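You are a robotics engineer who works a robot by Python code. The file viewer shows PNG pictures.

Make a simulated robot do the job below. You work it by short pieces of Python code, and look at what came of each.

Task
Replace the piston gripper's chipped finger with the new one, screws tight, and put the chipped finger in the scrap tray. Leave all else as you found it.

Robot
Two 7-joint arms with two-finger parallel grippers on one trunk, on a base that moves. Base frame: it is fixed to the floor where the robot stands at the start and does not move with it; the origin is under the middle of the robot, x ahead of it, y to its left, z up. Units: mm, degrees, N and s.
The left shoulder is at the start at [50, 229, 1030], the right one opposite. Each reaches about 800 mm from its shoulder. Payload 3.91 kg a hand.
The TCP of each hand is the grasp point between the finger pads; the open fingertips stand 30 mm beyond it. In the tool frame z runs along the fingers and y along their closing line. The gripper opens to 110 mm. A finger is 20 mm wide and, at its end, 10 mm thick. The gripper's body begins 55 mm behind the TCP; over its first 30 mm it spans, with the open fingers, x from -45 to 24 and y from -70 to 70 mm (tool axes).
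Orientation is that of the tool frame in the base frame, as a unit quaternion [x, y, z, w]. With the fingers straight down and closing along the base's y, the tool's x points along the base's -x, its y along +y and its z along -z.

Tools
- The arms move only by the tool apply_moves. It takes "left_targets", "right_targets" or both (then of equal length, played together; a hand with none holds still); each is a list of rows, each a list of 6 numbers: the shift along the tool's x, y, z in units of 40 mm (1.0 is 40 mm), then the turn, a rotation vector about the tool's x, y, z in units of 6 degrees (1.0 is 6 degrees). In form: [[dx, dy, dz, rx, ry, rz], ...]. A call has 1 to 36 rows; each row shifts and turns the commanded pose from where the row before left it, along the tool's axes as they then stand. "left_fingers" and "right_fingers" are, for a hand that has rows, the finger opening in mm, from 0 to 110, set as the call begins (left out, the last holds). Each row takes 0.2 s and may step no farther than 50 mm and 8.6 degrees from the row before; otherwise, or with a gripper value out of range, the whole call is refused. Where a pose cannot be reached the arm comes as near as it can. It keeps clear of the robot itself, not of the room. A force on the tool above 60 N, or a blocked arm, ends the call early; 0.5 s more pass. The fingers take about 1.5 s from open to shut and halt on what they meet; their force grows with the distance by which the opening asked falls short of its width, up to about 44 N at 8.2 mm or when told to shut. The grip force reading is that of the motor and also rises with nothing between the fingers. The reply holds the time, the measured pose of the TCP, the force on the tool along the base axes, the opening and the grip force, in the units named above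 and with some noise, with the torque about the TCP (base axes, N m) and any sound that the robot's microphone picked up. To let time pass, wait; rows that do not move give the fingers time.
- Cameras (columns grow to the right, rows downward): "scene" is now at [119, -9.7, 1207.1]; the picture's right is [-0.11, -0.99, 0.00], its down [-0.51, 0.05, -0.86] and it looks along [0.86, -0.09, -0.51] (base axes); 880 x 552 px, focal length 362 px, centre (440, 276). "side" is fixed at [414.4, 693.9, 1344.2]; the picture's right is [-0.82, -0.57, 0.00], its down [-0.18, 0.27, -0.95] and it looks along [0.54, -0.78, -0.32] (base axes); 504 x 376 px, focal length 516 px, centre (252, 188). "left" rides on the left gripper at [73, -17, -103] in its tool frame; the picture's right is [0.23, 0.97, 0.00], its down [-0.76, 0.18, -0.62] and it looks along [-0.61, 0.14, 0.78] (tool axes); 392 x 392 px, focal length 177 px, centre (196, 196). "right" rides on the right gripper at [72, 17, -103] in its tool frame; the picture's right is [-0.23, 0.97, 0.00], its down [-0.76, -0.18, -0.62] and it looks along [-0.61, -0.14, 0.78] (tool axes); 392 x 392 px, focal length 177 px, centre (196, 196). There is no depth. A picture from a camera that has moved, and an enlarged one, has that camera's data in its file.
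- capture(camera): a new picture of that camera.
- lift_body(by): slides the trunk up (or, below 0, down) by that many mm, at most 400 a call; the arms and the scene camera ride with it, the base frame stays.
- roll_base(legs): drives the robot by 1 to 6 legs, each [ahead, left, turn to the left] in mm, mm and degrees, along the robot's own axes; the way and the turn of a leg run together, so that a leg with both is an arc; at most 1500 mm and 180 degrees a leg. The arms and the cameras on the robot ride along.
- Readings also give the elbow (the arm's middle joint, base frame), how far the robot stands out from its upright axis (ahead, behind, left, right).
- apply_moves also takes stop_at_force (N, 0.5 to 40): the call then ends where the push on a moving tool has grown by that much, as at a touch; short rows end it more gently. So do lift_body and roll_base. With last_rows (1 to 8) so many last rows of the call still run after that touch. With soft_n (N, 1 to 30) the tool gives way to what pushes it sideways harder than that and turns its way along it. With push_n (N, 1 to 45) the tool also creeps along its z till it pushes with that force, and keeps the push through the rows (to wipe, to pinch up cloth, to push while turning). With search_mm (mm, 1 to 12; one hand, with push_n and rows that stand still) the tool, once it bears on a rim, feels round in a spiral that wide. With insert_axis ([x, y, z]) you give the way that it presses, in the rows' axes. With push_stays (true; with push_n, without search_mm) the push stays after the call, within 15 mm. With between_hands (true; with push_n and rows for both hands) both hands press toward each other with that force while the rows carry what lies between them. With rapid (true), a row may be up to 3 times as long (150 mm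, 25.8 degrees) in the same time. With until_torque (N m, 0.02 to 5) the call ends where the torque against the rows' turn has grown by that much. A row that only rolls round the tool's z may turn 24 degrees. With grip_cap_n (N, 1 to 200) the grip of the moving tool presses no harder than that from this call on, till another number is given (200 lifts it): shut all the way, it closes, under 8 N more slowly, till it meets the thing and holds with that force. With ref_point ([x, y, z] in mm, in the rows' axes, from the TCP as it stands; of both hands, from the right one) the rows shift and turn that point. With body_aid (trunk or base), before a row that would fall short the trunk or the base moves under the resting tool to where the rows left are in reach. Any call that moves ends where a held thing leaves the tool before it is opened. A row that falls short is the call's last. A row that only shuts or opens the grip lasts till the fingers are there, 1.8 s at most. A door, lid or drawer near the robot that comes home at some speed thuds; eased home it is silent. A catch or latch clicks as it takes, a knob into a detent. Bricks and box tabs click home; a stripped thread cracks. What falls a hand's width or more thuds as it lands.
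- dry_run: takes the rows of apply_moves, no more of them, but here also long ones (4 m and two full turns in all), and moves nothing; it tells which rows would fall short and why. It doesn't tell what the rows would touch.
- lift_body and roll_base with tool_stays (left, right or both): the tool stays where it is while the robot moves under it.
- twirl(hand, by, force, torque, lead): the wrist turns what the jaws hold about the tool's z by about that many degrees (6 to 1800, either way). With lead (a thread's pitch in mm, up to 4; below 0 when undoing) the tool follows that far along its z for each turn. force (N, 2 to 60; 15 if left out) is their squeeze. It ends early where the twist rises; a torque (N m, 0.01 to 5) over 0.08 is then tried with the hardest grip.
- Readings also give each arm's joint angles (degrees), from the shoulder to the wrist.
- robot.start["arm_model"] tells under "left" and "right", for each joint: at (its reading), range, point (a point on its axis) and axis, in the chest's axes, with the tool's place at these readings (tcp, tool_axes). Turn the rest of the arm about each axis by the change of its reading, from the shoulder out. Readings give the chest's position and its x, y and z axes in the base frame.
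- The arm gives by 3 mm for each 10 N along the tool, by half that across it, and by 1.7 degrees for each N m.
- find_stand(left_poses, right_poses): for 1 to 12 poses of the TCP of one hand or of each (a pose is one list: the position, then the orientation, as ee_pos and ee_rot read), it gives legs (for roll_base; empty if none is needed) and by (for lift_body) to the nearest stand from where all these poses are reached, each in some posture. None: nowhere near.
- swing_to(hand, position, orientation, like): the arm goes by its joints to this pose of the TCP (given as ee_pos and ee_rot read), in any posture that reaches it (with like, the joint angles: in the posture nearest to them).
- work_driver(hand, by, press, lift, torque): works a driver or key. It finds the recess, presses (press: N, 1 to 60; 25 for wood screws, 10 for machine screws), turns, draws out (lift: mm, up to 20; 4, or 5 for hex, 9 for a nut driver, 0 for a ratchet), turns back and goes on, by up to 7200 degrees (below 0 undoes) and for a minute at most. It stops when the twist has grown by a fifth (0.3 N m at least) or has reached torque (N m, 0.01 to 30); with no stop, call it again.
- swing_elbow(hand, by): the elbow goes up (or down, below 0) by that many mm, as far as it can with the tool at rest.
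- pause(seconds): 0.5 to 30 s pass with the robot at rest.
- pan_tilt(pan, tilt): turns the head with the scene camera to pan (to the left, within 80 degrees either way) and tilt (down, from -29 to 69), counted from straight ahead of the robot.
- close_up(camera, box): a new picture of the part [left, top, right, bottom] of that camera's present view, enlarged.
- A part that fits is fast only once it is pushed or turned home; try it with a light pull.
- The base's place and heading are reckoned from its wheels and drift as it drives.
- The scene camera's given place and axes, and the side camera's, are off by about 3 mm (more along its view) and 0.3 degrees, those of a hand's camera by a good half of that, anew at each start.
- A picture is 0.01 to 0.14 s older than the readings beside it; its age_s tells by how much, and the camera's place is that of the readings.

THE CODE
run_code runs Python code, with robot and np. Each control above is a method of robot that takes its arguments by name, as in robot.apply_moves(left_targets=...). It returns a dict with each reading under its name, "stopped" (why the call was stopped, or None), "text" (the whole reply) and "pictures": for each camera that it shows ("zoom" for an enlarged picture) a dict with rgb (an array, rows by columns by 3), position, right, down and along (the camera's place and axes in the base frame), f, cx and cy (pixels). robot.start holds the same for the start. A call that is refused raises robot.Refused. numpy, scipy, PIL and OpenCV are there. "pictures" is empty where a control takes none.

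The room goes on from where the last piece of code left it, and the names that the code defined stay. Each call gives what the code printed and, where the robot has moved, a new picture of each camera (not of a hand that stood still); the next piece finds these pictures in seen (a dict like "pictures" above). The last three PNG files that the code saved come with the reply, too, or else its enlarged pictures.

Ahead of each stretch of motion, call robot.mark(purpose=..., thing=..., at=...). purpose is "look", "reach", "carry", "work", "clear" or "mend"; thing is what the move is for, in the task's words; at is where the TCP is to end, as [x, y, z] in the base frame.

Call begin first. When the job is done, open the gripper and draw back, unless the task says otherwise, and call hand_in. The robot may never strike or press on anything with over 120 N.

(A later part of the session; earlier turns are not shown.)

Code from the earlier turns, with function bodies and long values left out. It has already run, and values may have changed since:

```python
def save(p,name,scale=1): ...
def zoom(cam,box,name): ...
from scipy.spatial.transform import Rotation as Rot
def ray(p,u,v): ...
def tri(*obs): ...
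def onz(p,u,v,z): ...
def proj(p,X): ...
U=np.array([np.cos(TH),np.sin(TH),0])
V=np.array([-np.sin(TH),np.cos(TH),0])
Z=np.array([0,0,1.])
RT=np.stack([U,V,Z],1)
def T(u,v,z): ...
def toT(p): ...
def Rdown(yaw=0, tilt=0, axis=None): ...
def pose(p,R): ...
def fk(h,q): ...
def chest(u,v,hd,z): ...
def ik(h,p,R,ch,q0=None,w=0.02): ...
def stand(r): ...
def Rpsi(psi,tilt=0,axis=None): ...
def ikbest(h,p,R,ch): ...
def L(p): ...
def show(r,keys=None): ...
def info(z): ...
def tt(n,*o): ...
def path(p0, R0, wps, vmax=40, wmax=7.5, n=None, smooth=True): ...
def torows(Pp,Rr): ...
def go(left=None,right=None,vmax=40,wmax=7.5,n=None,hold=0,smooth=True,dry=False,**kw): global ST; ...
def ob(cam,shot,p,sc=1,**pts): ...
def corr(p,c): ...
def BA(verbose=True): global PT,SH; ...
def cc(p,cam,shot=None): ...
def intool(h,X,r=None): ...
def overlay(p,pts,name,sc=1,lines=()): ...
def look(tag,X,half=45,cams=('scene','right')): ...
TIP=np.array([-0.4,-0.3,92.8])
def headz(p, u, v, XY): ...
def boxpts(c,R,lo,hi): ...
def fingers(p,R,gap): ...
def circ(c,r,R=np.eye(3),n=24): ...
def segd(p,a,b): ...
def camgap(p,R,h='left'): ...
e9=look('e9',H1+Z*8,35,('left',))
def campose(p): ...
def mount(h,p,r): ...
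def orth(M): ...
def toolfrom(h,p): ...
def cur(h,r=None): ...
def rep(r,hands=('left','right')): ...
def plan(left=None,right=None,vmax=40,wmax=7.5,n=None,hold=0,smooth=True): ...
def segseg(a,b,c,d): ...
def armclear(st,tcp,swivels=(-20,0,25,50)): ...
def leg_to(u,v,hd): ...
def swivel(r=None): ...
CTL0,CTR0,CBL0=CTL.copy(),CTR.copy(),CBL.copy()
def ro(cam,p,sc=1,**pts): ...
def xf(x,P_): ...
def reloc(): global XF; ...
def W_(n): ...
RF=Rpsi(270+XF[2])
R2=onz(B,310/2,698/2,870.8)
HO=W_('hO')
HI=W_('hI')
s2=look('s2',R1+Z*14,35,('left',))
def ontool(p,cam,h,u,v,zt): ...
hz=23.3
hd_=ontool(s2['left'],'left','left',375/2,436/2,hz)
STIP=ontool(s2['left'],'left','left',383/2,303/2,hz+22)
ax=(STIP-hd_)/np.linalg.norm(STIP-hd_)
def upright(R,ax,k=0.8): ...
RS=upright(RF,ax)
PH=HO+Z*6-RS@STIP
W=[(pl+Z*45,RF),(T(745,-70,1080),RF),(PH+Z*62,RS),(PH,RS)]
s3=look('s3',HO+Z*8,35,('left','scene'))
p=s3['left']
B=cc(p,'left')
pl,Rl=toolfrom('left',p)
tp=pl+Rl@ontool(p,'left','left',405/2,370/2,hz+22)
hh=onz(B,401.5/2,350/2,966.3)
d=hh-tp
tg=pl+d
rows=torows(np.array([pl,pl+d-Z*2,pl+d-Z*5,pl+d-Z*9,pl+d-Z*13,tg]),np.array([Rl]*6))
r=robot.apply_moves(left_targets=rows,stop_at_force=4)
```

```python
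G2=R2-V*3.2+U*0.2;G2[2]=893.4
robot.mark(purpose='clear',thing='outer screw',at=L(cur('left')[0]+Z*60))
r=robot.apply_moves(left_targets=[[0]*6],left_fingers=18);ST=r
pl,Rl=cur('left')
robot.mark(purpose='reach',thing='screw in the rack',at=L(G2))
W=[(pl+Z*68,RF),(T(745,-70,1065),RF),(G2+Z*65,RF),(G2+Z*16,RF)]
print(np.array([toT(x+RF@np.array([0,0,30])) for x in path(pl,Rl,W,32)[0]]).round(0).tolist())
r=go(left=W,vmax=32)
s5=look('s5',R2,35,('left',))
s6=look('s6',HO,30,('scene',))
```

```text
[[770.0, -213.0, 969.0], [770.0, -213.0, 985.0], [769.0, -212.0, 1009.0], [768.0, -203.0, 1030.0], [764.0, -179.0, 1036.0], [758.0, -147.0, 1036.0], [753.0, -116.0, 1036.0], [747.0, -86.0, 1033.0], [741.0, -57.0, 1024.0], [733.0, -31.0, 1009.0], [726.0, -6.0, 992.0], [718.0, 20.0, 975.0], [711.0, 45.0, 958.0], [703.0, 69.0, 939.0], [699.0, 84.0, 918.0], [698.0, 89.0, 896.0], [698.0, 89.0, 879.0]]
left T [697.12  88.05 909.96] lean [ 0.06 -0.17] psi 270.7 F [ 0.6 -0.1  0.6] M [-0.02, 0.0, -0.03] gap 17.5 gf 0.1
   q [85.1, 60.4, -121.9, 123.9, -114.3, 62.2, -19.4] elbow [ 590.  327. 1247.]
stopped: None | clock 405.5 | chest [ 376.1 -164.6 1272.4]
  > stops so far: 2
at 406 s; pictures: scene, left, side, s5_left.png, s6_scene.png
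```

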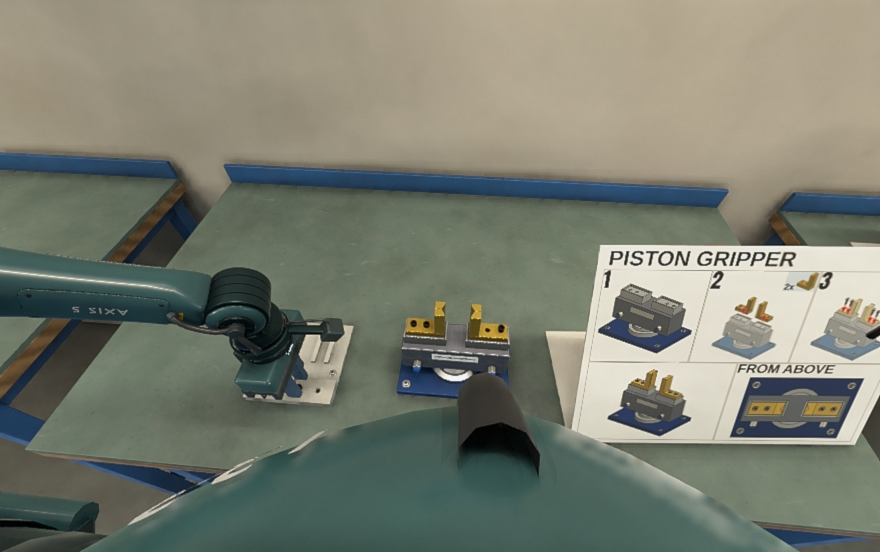

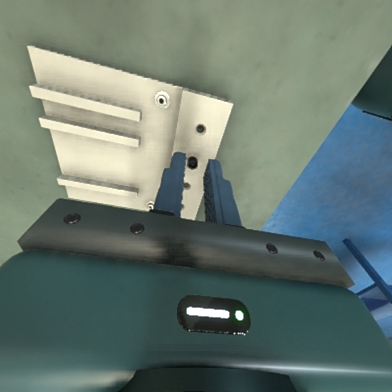

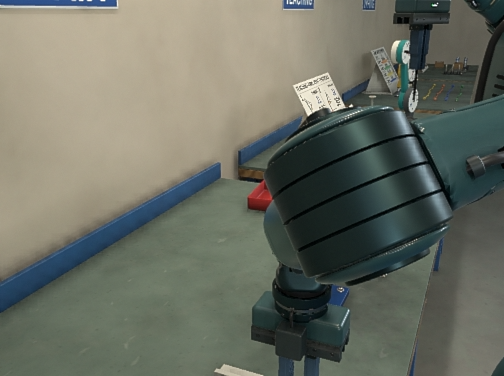

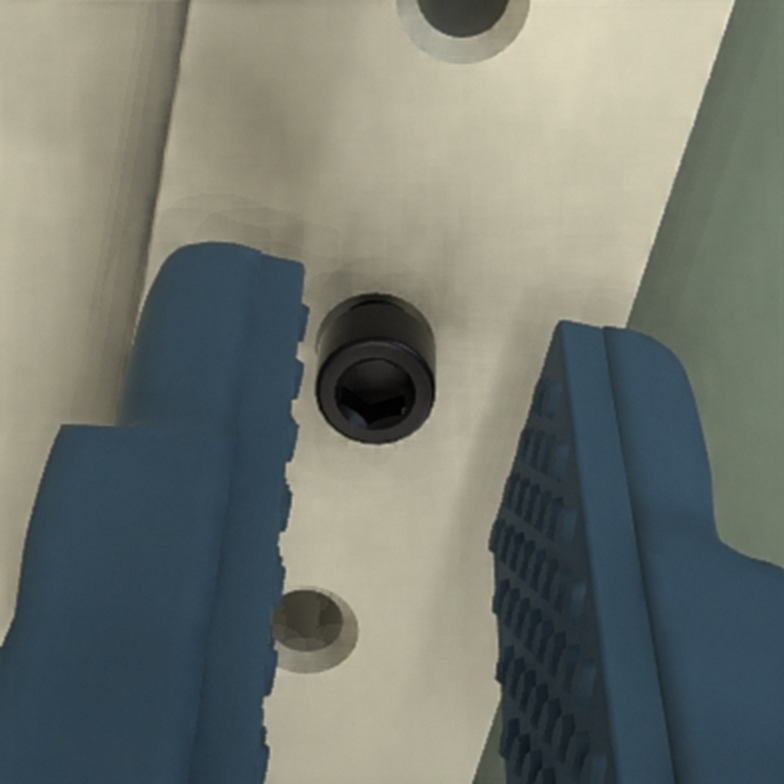

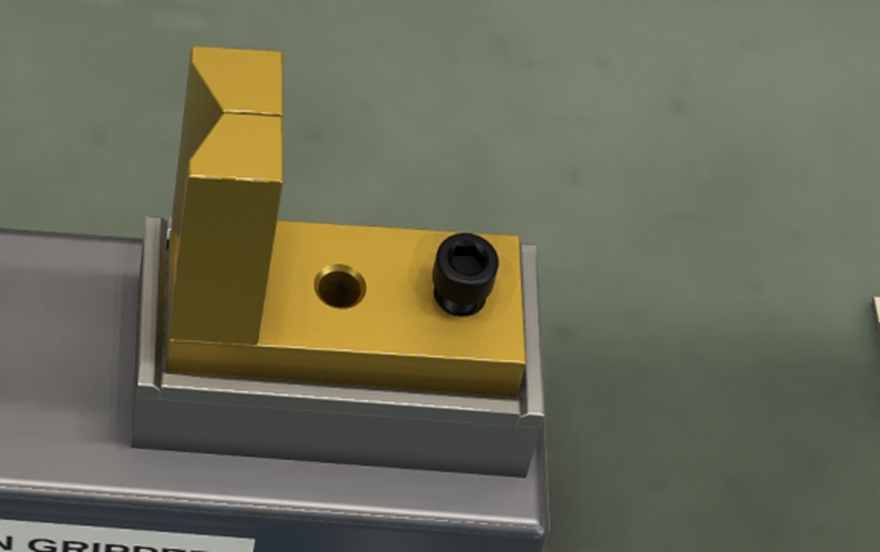

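```python
B=cc(s5['left'],'left');R2=onz(B,375.5/2,392/2,870.8);print(toT(R2),headz(cc(s6['scene'],'scene'),466,261,HO))
G2=R2-V*2.8;G2[2]=893.0
r=go(left=[(G2+Z*8,RF),(G2,RF)],n=4,stop_at_force=5)
r=robot.apply_moves(left_targets=[[0]*6],left_fingers=0,grip_cap_n=20);ST=r;rep(r,['left'])
pl,Rl=cur('left');HEAD=Rl.T@(R2-pl);print(HEAD)
robot.mark(purpose='carry',thing='inner screw',at=L(HI+Z*33))
r=go(left=[(pl+Z*22,Rl)],n=3)
s7=look('s7',R2+Z*14,35,('left',))
```

```text
[698.41  91.88 870.8 ] (np.float64(976.2042412130347), np.float64(0.044498750818296094))
left T [697.58  88.93 893.97] lean [ 0.15 -0.14] psi 270.8 F [1.  0.3 0.5] M [-0.01, 0.01, 0.0] gap 17.5 gf 0.0
   q [82.8, 59.3, -122.2, 121.7, -116.0, 60.3, -19.2] elbow [ 594.  323. 1239.]
stopped: None | clock 406.7 | chest [ 376.1 -164.7 1272.4]
  > stops so far: 2
left T [697.35  89.07 893.78] lean [ 0.14 -0.14] psi 270.8 F [ 0.  -0.4 -0.2] M [0.01, 0.03, 0.01] gap 8.7 gf 23.8
   q [82.8, 59.3, -122.3, 121.7, -116.0, 60.3, -19.2] elbow [ 592.  323. 1240.]
stopped: None | clock 407.7 | chest [ 376.1 -164.7 1272.4]
  > stops so far: 2
[-2.85 -1.04 22.98]
left T [698.5   88.14 915.91] lean [-0.01 -0.15] psi 270.7 F [-0.4 -0.1  0.9] M [0.0, -0.02, 0.01] gap 8.6 gf 24.0
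   q [85.4, 61.0, -120.9, 124.3, -113.5, 63.1, -20.1] elbow [ 586.  328. 1249.]
stopped: None | clock 408.7 | chest [ 376.1 -164.7 1272.4]
  > stops so far: 2
at 409 s; pictures: scene, left, side, s7_left.png
```

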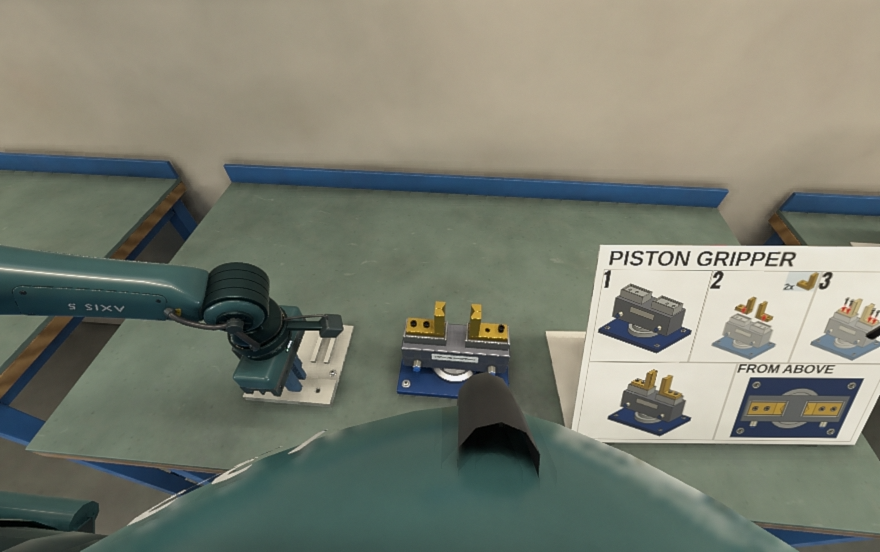

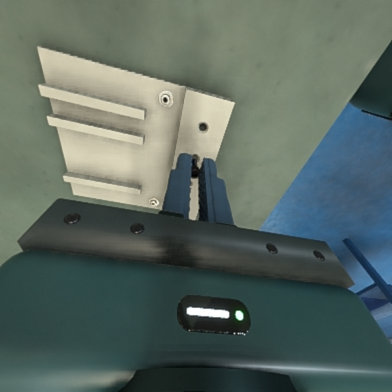

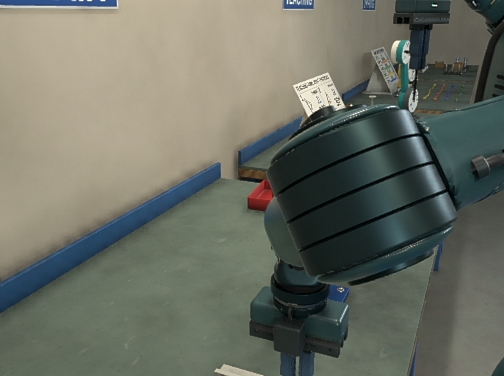

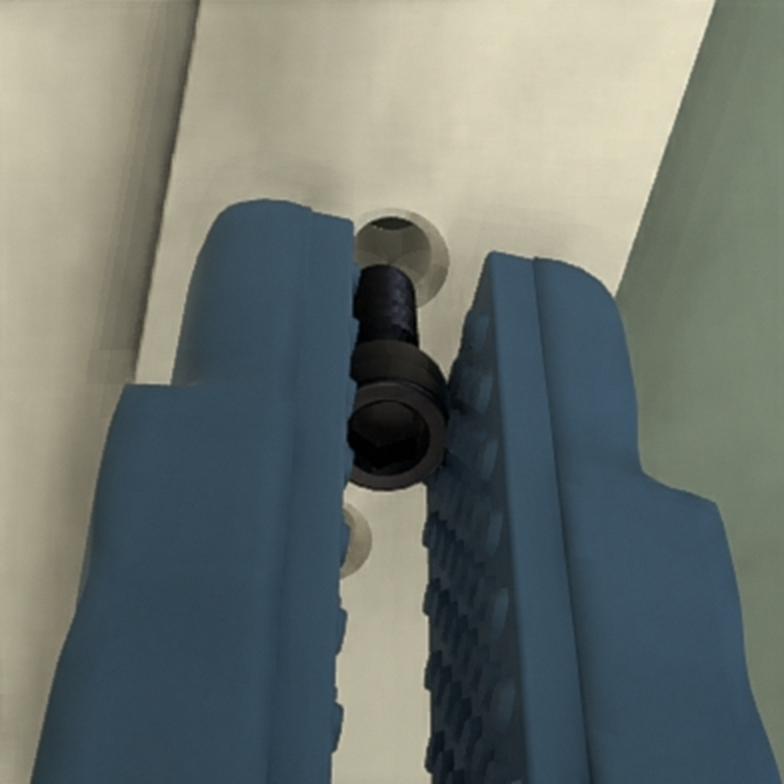

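```python
hz=22.8
hd_=ontool(s7['left'],'left','left',386/2,436/2,hz);STIP=ontool(s7['left'],'left','left',379/2,297/2,hz+22);print(hd_,STIP)
ax=(STIP-hd_)/np.linalg.norm(STIP-hd_);RS=upright(RF,ax,0.7);print((RT.T@RS[:,2]*57.3).round(2))
HI2=HI+(hh-HO)*[1,1,0]
PH=HI2+Z*6-RS@STIP;print(toT(PH))
pl,Rl=cur('left')
W=[(pl+Z*45,RF),(T(745,-60,1080),RF),(PH+Z*62-V*3,RS),(PH,RS)]
print(np.array([toT(x+RS@np.array([-10,0,30])) for x in path(pl,Rl,W,30)[0]]).round(0).tolist(),toT(W_('cBO')))
r=go(left=W,vmax=30)
s8=look('s8',HI+Z*8,35,('left','scene'))
```

```text
[-2.83  0.33 22.8 ] [-3.16 -0.28 44.8 ]
[ -1.1   -0.62 -57.29]
[ 769.61 -199.73 1017.46]
[[698.0, 98.0, 886.0], [698.0, 98.0, 901.0], [699.0, 94.0, 921.0], [703.0, 81.0, 942.0], [709.0, 61.0, 961.0], [716.0, 39.0, 978.0], [723.0, 17.0, 996.0], [730.0, -5.0, 1013.0], [737.0, -27.0, 1031.0], [743.0, -50.0, 1044.0], [749.0, -77.0, 1049.0], [754.0, -105.0, 1050.0], [759.0, -133.0, 1050.0], [764.0, -162.0, 1049.0], [767.0, -183.0, 1043.0], [769.0, -191.0, 1024.0], [769.0, -191.0, 1002.0], [769.0, -190.0, 987.0]] [ 781.65 -183.72 1012.59]
left T [ 768.75 -199.41 1016.45] lean [-0.97 -0.52] psi 270.2 F [ 0.  -0.4  0.2] M [0.01, 0.01, 0.02] gap 8.6 gf 23.9
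   q [92.2, 7.8, -104.6, 95.2, -87.9, 75.3, -3.5] elbow [ 735.   91. 1284.]
stopped: None | clock 412.5 | chest [ 376.7 -164.4 1271.8]
  > stops so far: 2
at 413 s; pictures: scene, left, side, s8_left.png, s8_scene.png
```

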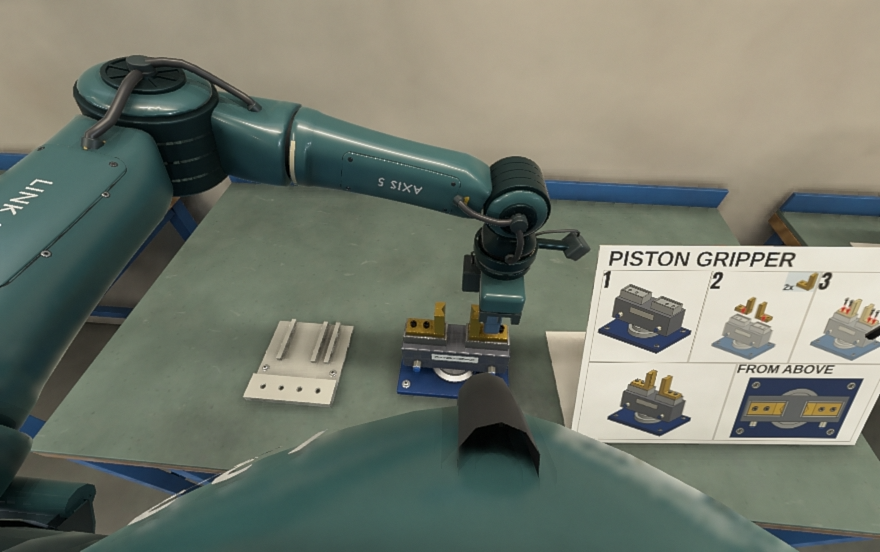

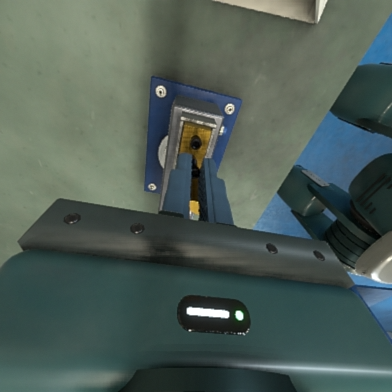

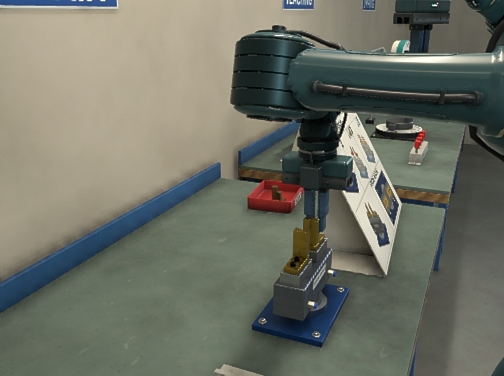

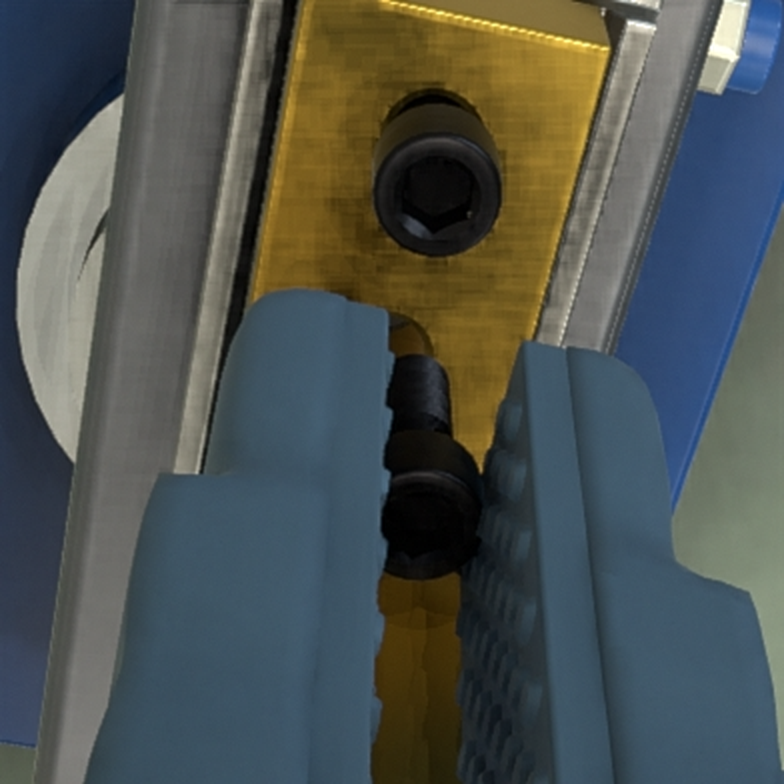

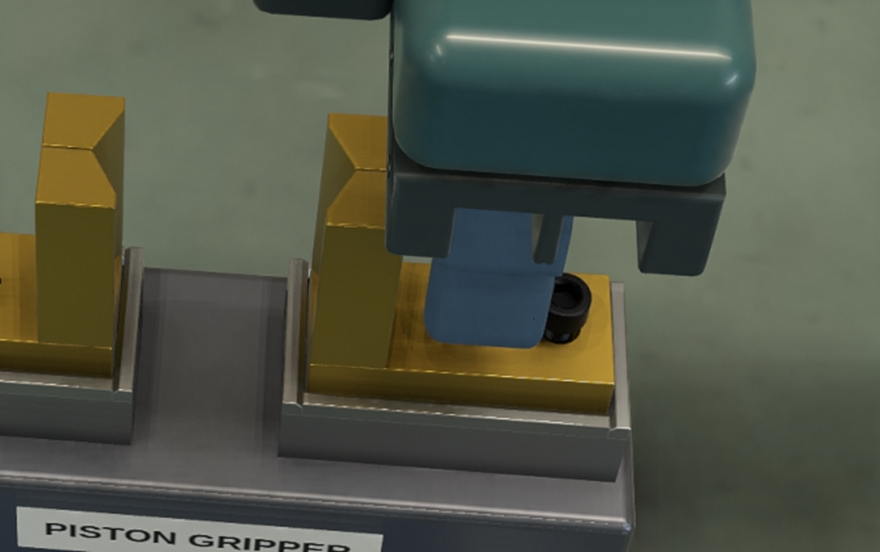

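```python
p=s8['left'];B=cc(p,'left');pl,Rl=toolfrom('left',p)
tp=pl+Rl@ontool(p,'left','left',414/2,387/2,hz+22);hi=onz(B,390/2,353/2,966.3);ho=onz(B,434/2,135/2,966.3)
print('tip',toT(tp),toT(pl+Rl@STIP),'hole',toT(hi),'outer',toT(ho),'expected',toT(HI2));d=hi-tp;d[2]=0;print(toT(d))
overlay(B,[],'o1.png',2,circ(hi,4.0)+circ(ho,4.0)+circ(tp,3));
```

```text
tip [ 768.13 -196.64  971.63] [ 768.25 -196.65  971.63] hole [ 770.15 -196.6   966.3 ] outer [ 770.89 -215.81  966.3 ] expected [ 768.99 -197.05  966.64]
[2.02 0.04 0.  ]
at 413 s; pictures: o1.png
```

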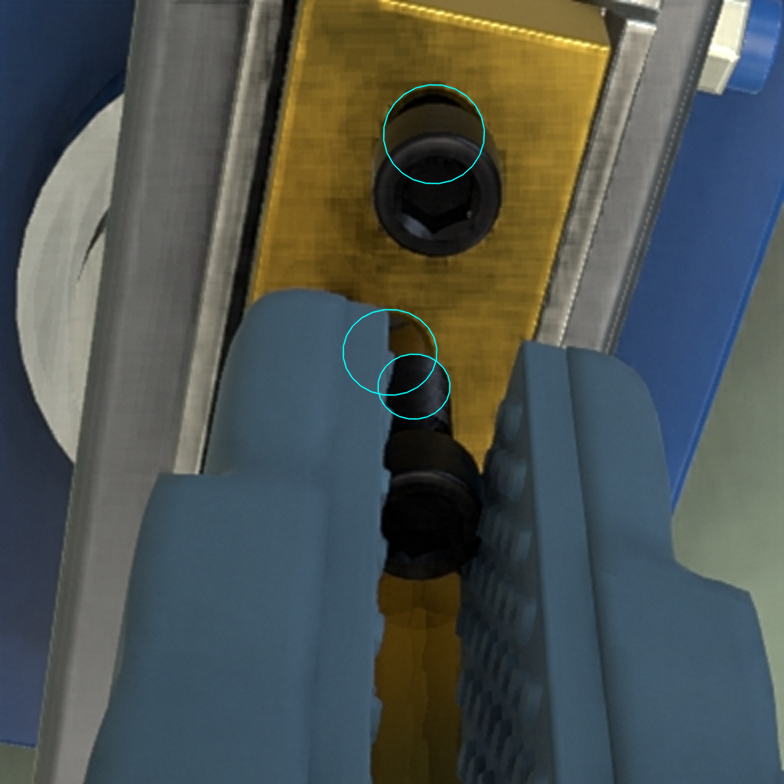

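```python
r=go(left=[(pl+T(2.2,0.15,-2),Rl)],n=2)
s9=look('s9',HI+Z*8,35,('left',))
p=s9['left'];B2=cc(p,'left');pl2,Rl2=toolfrom('left',p)
overlay(B2,[],'o1.png',2,circ(hi,3.9)+circ(ho,3.9)+circ(pl2+Rl2@STIP,3));print(toT(hi-(pl2+Rl2@STIP)))
```

```text
left T [ 771.77 -199.51 1015.23] lean [-1.09 -0.49] psi 270.3 F [-0.6 -0.3 -0.2] M [0.0, -0.02, 0.0] gap 8.6 gf 24.0
   q [92.1, 7.8, -104.6, 94.8, -88.0, 75.3, -3.8] elbow [ 735.   90. 1282.]
stopped: None | clock 413.2 | chest [ 376.7 -164.4 1271.8]
  > stops so far: 2
[-1.03  0.13 -4.11]
at 413 s; pictures: scene, side, s9_left.png, o1.png
```

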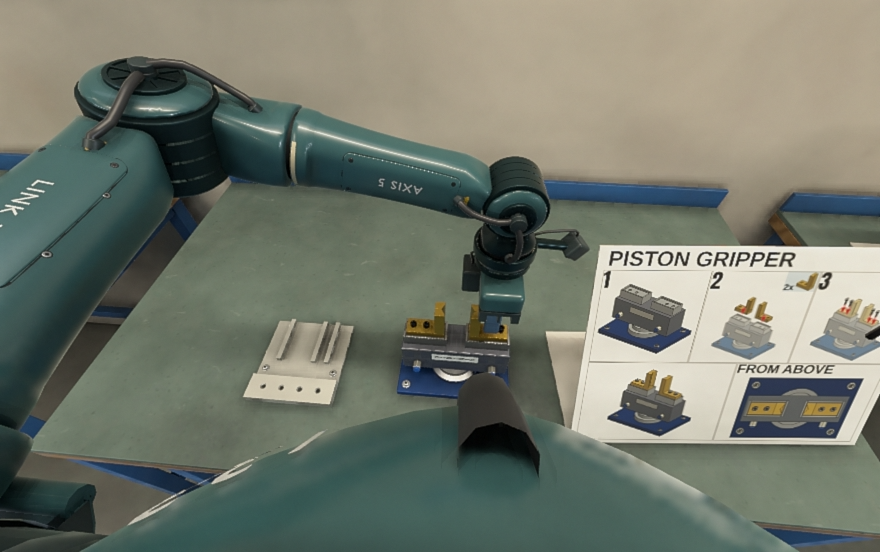

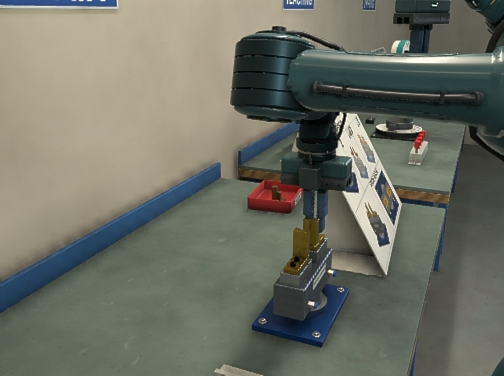

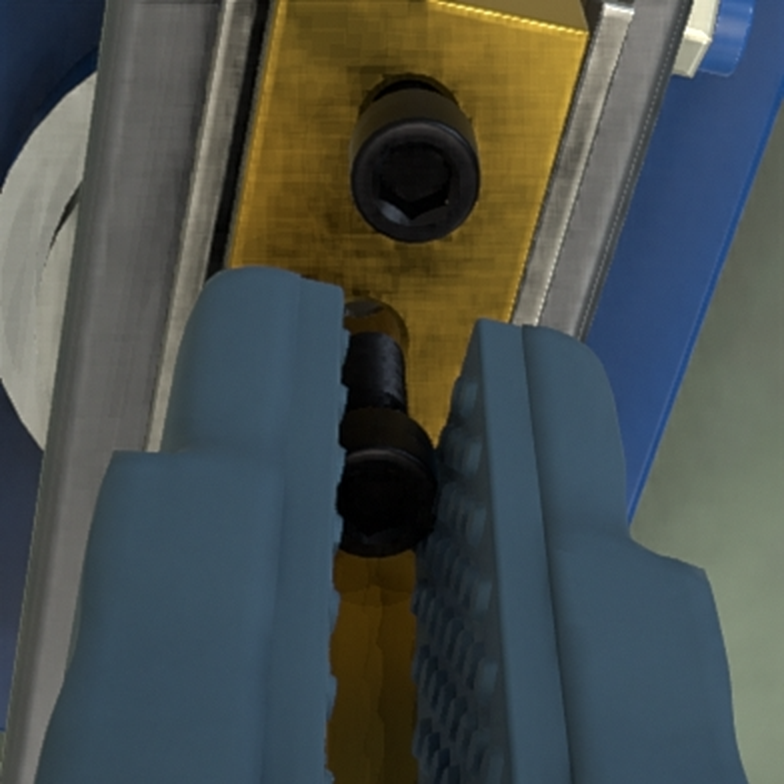

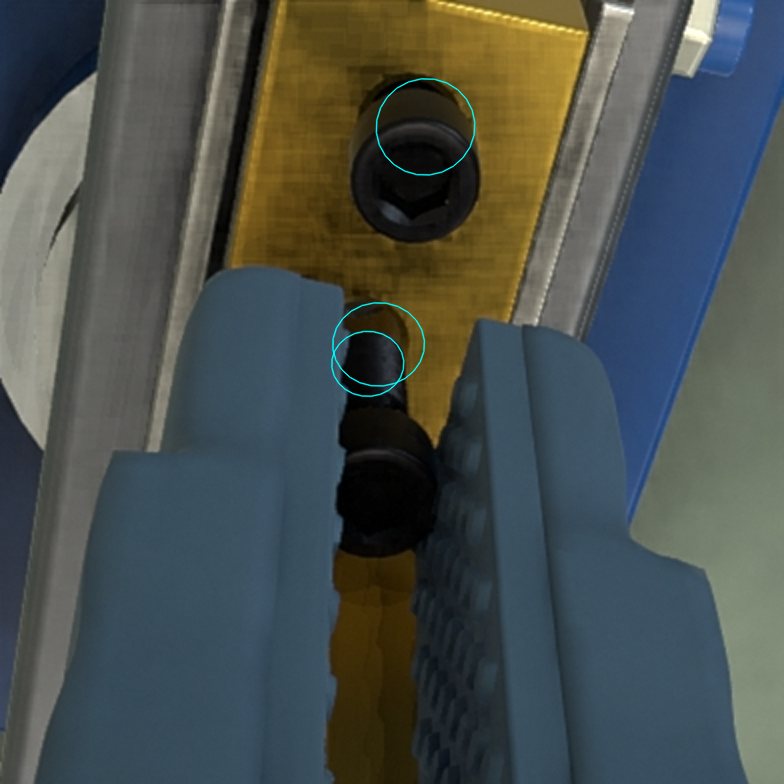

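```python
pl,Rl=pl2,Rl2
d=onz(B2,364/2,338/2,966.3)-(pl+Rl@ontool(p,'left','left',368/2,364/2,hz+22));d[2]=0;print(toT(d))
tg=pl+d-Z*15.8
rows=torows(np.array([pl,pl+d-Z*2,pl+d-Z*5,pl+d-Z*9,pl+d-Z*13,tg]),np.array([Rl]*6))
r=robot.apply_moves(left_targets=rows,stop_at_force=4);ST=r;rep(r,['left'])
s10=look('s10',HI+Z*8,35,('left',))
```

```text
[ 0.34 -0.21  0.  ]
left T [ 770.54 -198.8   998.26] lean [-1.02 -0.45] psi 270.2 F [-0.4  1.   3.2] M [0.0, 0.03, -0.01] gap 8.7 gf 23.9
   q [90.6, 7.5, -105.8, 93.9, -89.4, 74.0, -4.0] elbow [ 733.   87. 1272.]
stopped: None | clock 414.5 | chest [ 376.5 -164.3 1271.8]
  > stops so far: 2
at 415 s; pictures: scene, left, side, s10_left.png
```

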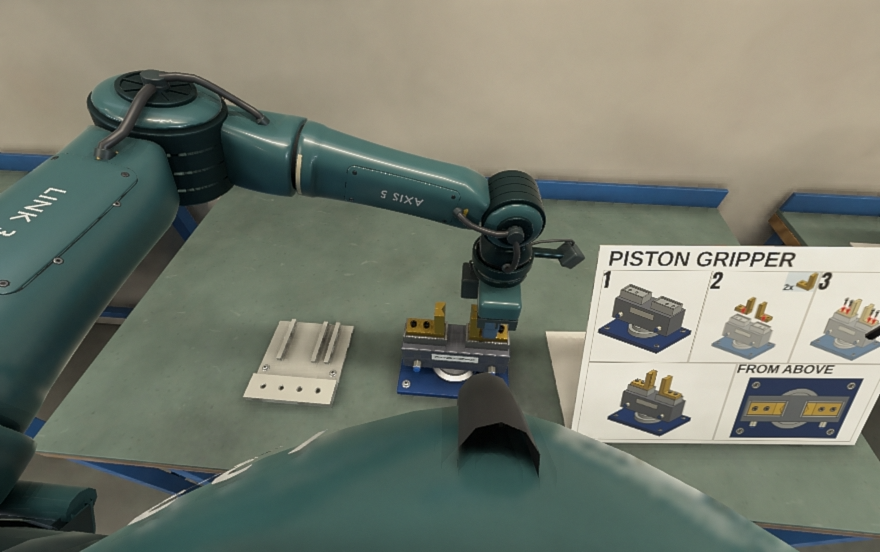

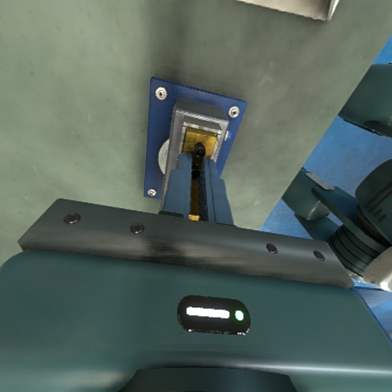

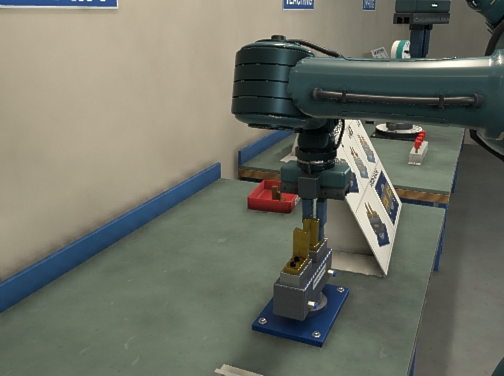

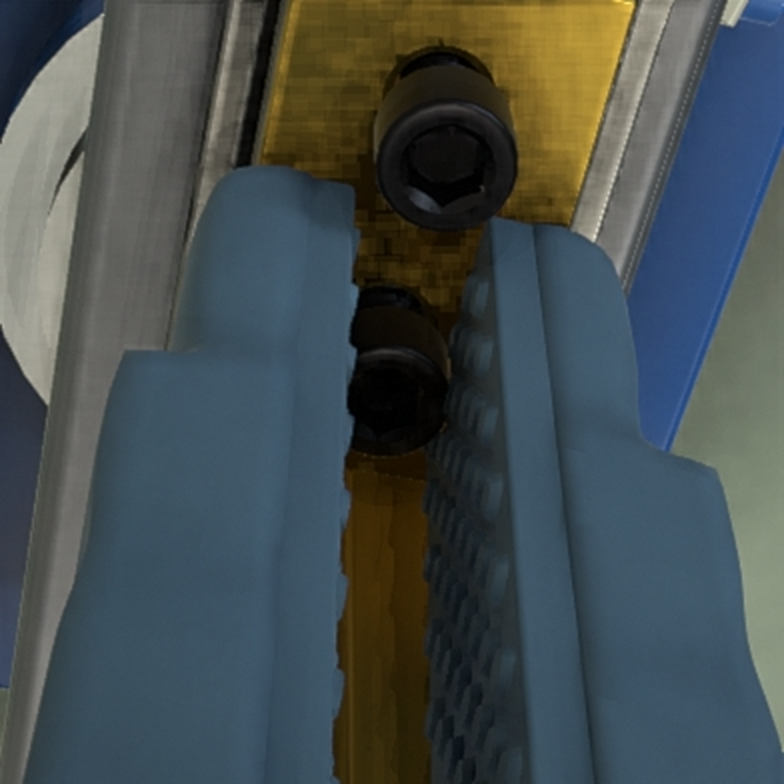

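```python
LW=T(775,55,1090)
robot.mark(purpose='clear',thing='inner screw',at=L(LW))
r=robot.apply_moves(left_targets=[[0]*6],left_fingers=18);ST=r
pl,Rl=cur('left');pr,Rr=cur('right')
SOn=T(770.1,-216.0,976.4);SIn=T(769.9,-196.9,976.4)
RD=Rpsi(150);PD=SOn+Z*7-RD@TIP
WL=[(pl+Z*70-V*1,Rl),(LW,RF)];WR=[(pr*0.75+0.25*(PD+Z*70),RD),(PD+Z*65,RD),(PD,RD)]
a=path(pr,Rr,WR,25,6,17)[0];b=path(pl,Rl,WL,25,6,17)[0]
print(np.c_[[toT(x) for x in a],[toT(x) for x in b]].round(0))
go(left=WL,right=WR,n=17,dry=True)
```

```text
[[ 659. -474. 1269.  771. -200.  998.]
 [ 663. -464. 1264.  771. -200. 1008.]
 [ 670. -448. 1256.  771. -201. 1025.]
 [ 678. -428. 1247.  771. -201. 1045.]
 [ 687. -408. 1237.  772. -196. 1062.]
 [ 696. -388. 1227.  772. -181. 1069.]
 [ 704. -368. 1217.  772. -161. 1071.]
 [ 713. -348. 1207.  772. -140. 1073.]
 [ 722. -327. 1197.  773. -119. 1075.]
 [ 730. -307. 1187.  773.  -97. 1077.]
 [ 739. -287. 1177.  773.  -76. 1079.]
 [ 748. -267. 1167.  773.  -55. 1080.]
 [ 756. -247. 1157.  774.  -34. 1082.]
 [ 764. -229. 1145.  774.  -13. 1084.]
 [ 769. -218. 1129.  774.    8. 1086.]
 [ 770. -216. 1107.  775.   28. 1088.]
 [ 770. -216. 1089.  775.   44. 1089.]
 [ 770. -216. 1076.  775.   55. 1090.]]
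17 rows: every row is in reach
at 415 s; pictures: scene, left, side
```

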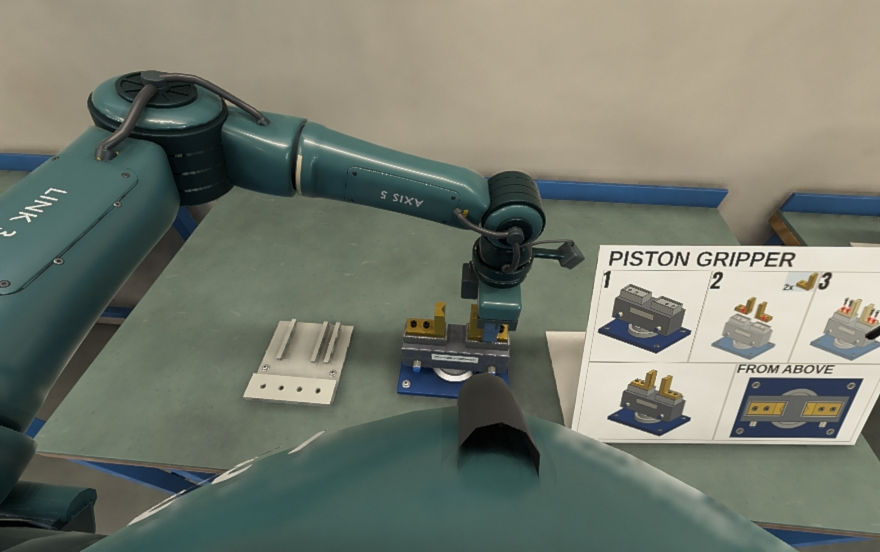

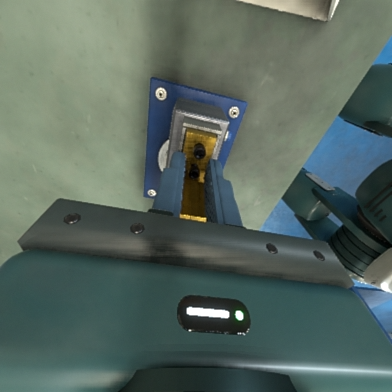

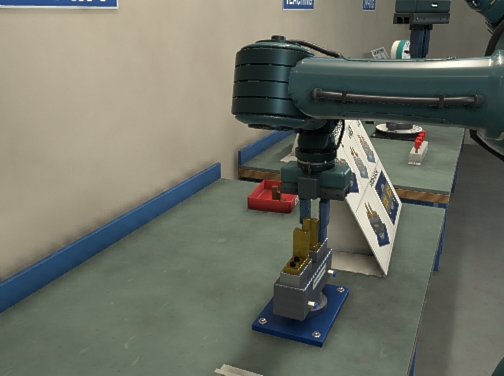

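```python
robot.mark(purpose='reach',thing='outer screw',at=L(PD))
r=go(left=WL,right=WR,n=17)
w1=look('w1',SOn+Z*4,30)
```

```text
left T [ 775.11   55.51 1090.95] lean [-0.36  0.03] psi 270.6 F [-0.1 -0.3 -0.3] M [-0.01, 0.02, 0.02] gap 18.7 gf 0.0
   q [102.0, 54.4, -103.5, 117.4, -85.2, 83.9, -27.9] elbow [ 614.  305. 1313.]
right T [ 768.34 -213.84 1075.82] lean [-0.04  0.05] psi 150.4 F [ 0.4 -1.7  0.1] M [-0.01, -0.03, 0.01] gap 4.0 gf 44.0
   q [101.2, 24.6, -104.5, 109.4, -83.5, 77.5, -67.3] elbow [ 714. -503. 1328.]
stopped: None | clock 419.0 | chest [ 376.2 -163.9 1277.7]
  > stops so far: 2
at 419 s; pictures: scene, right, left, side, w1_scene.png, w1_right.png
```

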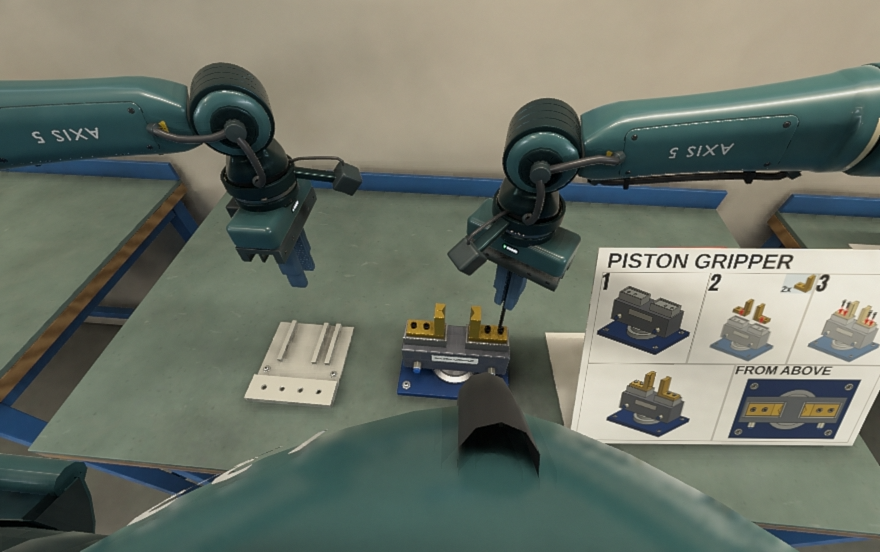

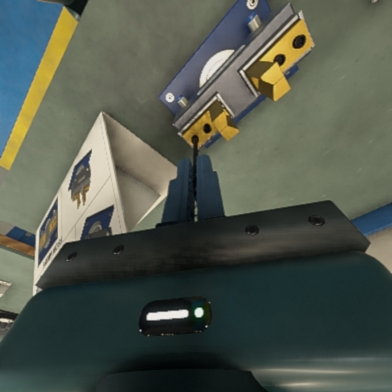

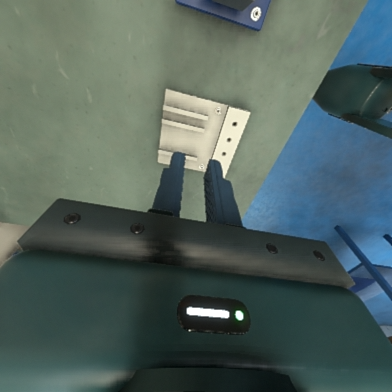

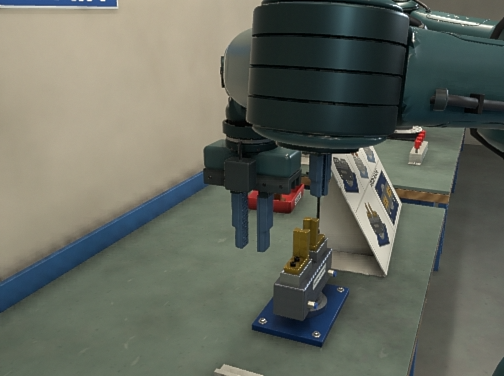

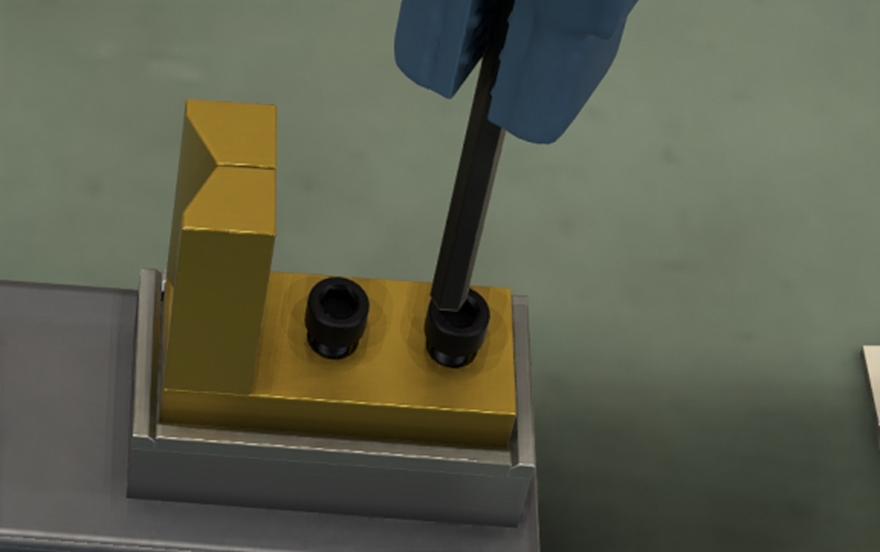

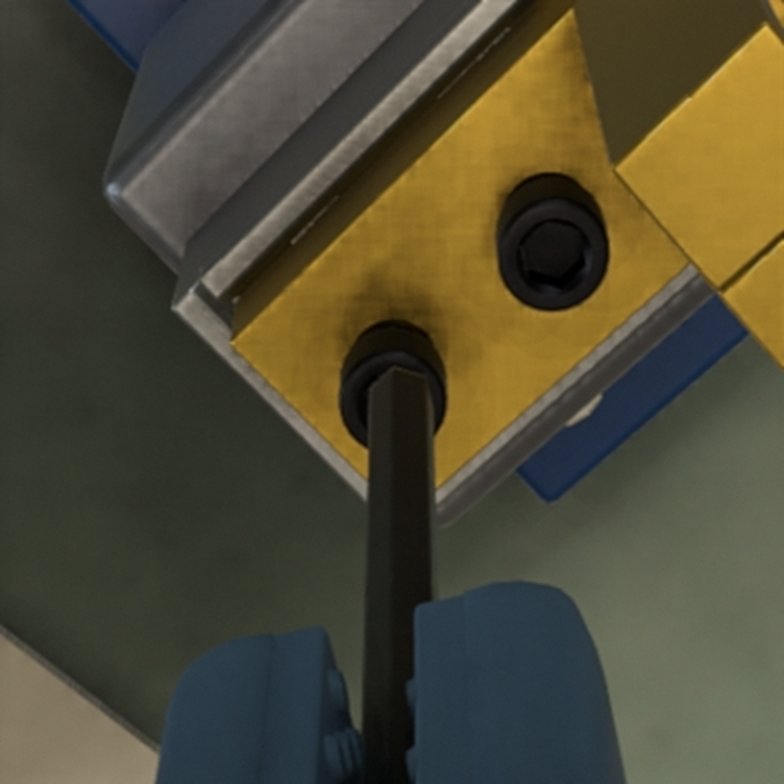

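```python
def tiphead(w,ts,tr_,hs,hr,zh):
    a=cc(w['scene'],'scene');b=cc(w['right'],'right');pr,Rr=toolfrom('right',w['right']);zt=(pr+Rr@TIP)[2]
    t=tri((a,*ts),(b,tr_[0]/2,tr_[1]/2))[0];h=tri((a,*hs),(b,hr[0]/2,hr[1]/2))[0]
    d1=onz(a,*hs,zh)-onz(a,*ts,zt);d2=onz(b,hr[0]/2,hr[1]/2,zh)-onz(b,tr_[0]/2,tr_[1]/2,zt)
    print('head-tip: tri',toT(h-t),'scene',toT(d1),'hand',toT(d2),'head at',toT(h));d=(h-t+d2)/2;return d
d=tiphead(w1,(449,297),(400,396),(458,315),(393,400),976.3)
```

```text
head-tip: tri [ 1.97 -2.57 -7.84] scene [ 1.13 -2.27 -6.72] hand [ 1.72 -2.46 -6.72] head at [ 768.75 -215.99  978.61]
at 419 s; pictures: none, as the robot has not moved
```

```python
pr,Rr=cur('right')
r=go(right=[(pr+T(1.7,-2.4,-1),Rr)],n=2)
w2=look('w2',SOn+Z*4,30)
robot.mark(purpose='work',thing='outer screw',at=L(PD-Z*15))
r=robot.work_driver(hand='right',by=2000,press=10,lift=5);ST=r;rep(r,['right']);totO=r['turned']
w3=look('w3',SOn+Z*4,30)
```

```text
right T [ 771.01 -215.94 1074.12] lean [-0.03  0.06] psi 150.0 F [-0.5 -0.6  0.1] M [0.0, 0.01, 0.0] gap 4.0 gf 43.7
   q [101.1, 25.1, -104.6, 109.4, -83.6, 77.4, -67.2] elbow [ 716. -505. 1326.]
stopped: None | clock 419.5 | chest [ 376.2 -164.  1277.7]
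  > stops so far: 2
right T [ 770.08 -218.2  1071.74] lean [0.4  0.01] psi 302.9 F [ 0.2 -0.4  0.4] M [0.01, -0.05, -0.02] gap 4.0 gf 44.9
   q [87.5, 26.8, -90.3, 109.8, -93.0, 89.4, 140.6] elbow [ 714. -509. 1263.]
stopped: None | clock 479.1 | chest [ 376.3 -163.9 1278. ]
  > stops so far: 2
  > turned: 241.0
at 479 s; pictures: scene, right, side, w2_right.png, w3_scene.png, w3_right.png
```

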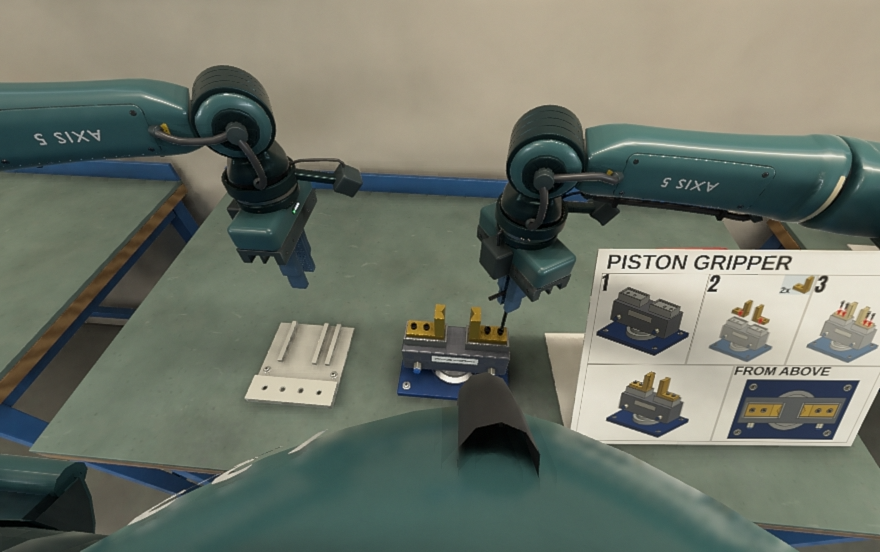

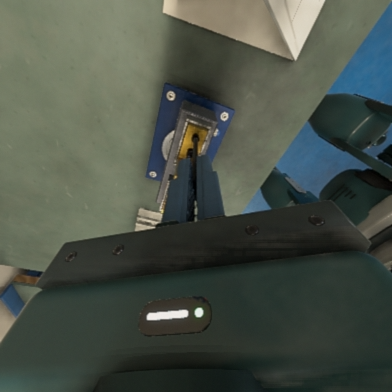

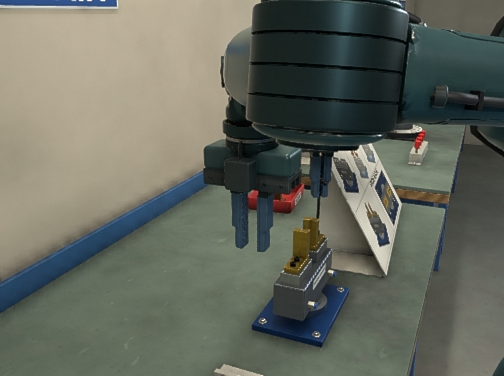

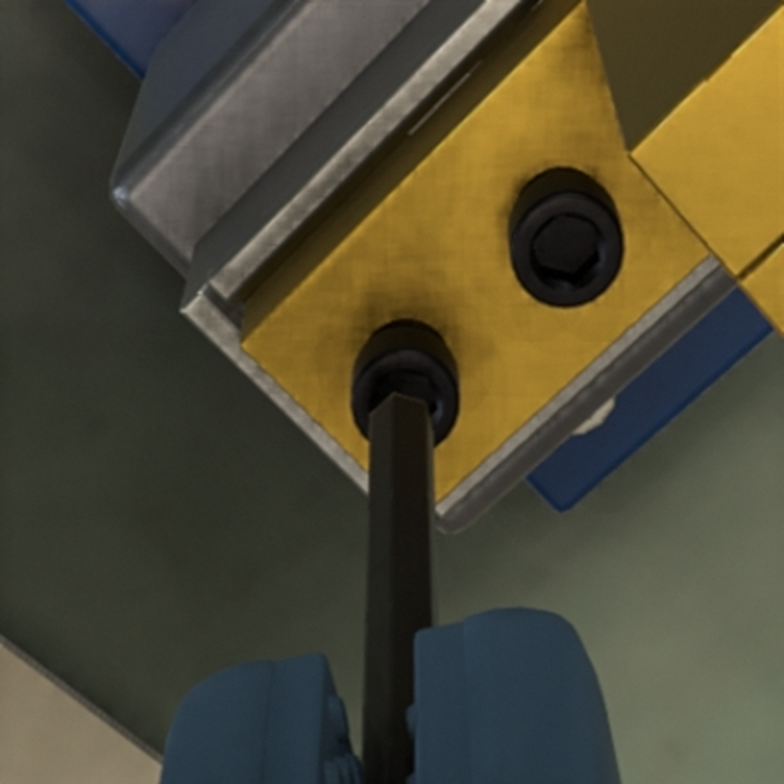

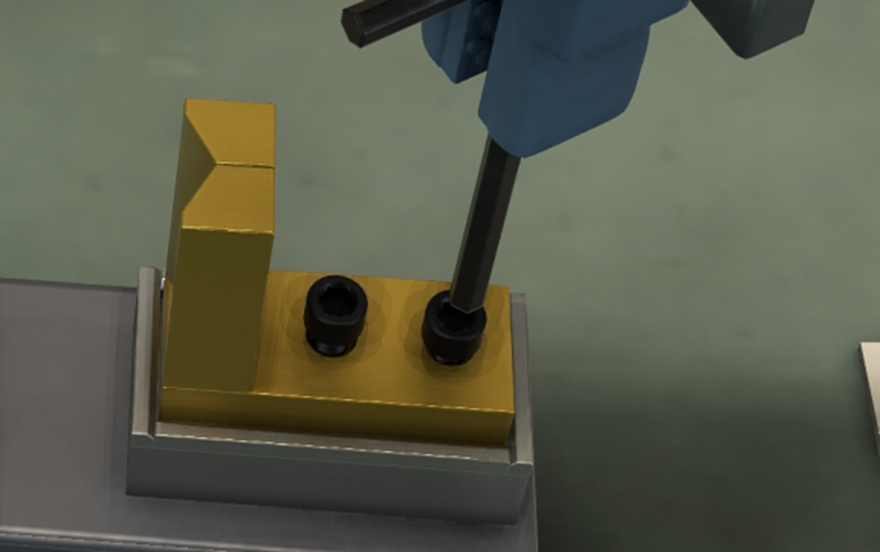

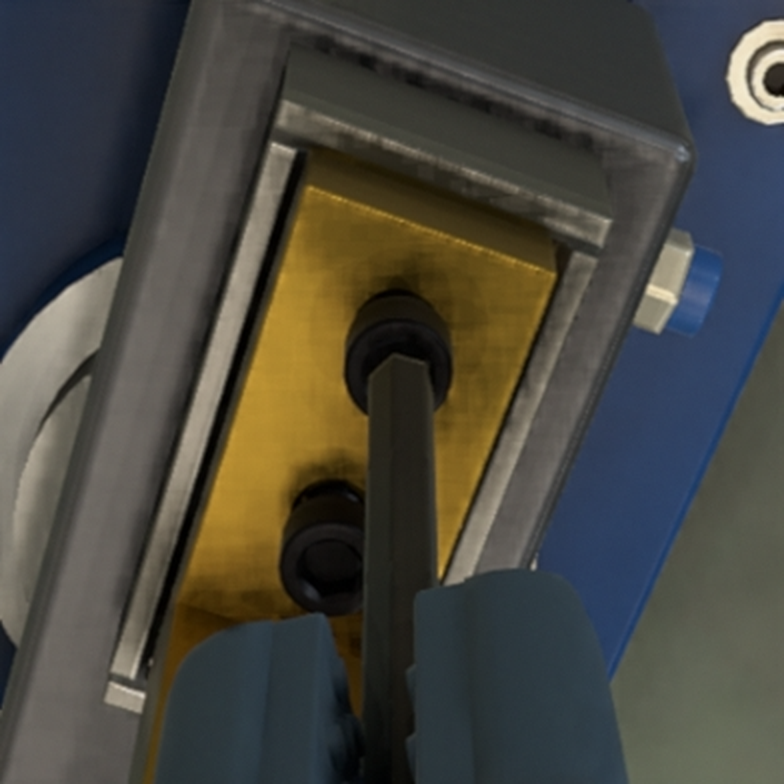

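```python
d=tiphead(w3,(466,301),(400,384),(455,317),(398,370),975.5)
pr,Rr=cur('right')
Rv=upright(Rr,np.array([0,0,1.]),1.0)
r=go(right=[(pr+Rr@TIP+np.r_[d[:2],1.5]-Rv@TIP,Rv)],n=1)
r=robot.work_driver(hand='right',by=2000,press=10,lift=5);ST=r;rep(r,['right']);totO+=r['turned'];print(totO)
w4=look('w4',SOn+Z*4,30)
```

```text
head-tip: tri [ 0.06  0.92 -5.23] scene [-0.94  1.31 -3.45] hand [ 0.17  0.12 -3.45] head at [ 771.36 -216.55  972.86]
right T [ 771.58 -217.67 1075.1 ] lean [-0.08 -0.03] psi 302.9 F [ 0.4 -0.3 -0.4] M [-0.02, -0.03, 0.04] gap 4.0 gf 43.8
   q [87.6, 26.5, -90.0, 109.3, -92.3, 89.7, 140.3] elbow [ 714. -512. 1266.]
stopped: None | clock 479.8 | chest [ 376.4 -163.8 1278. ]
  > stops so far: 2
right T [ 770.13 -216.93 1067.3 ] lean [ 0.15 -0.45] psi 298.4 F [ 0.2  0.7 -0.6] M [0.04, 0.0, -0.03] gap 4.0 gf 43.8
   q [74.8, 24.9, -76.6, 109.2, -101.1, 101.4, 143.7] elbow [ 709. -501. 1205.]
stopped: None | clock 529.4 | chest [ 375.  -164.4 1276.9]
  > stops so far: 2
  > turned: 181.0
422.0
at 529 s; pictures: scene, right, side, w4_scene.png, w4_right.png
```

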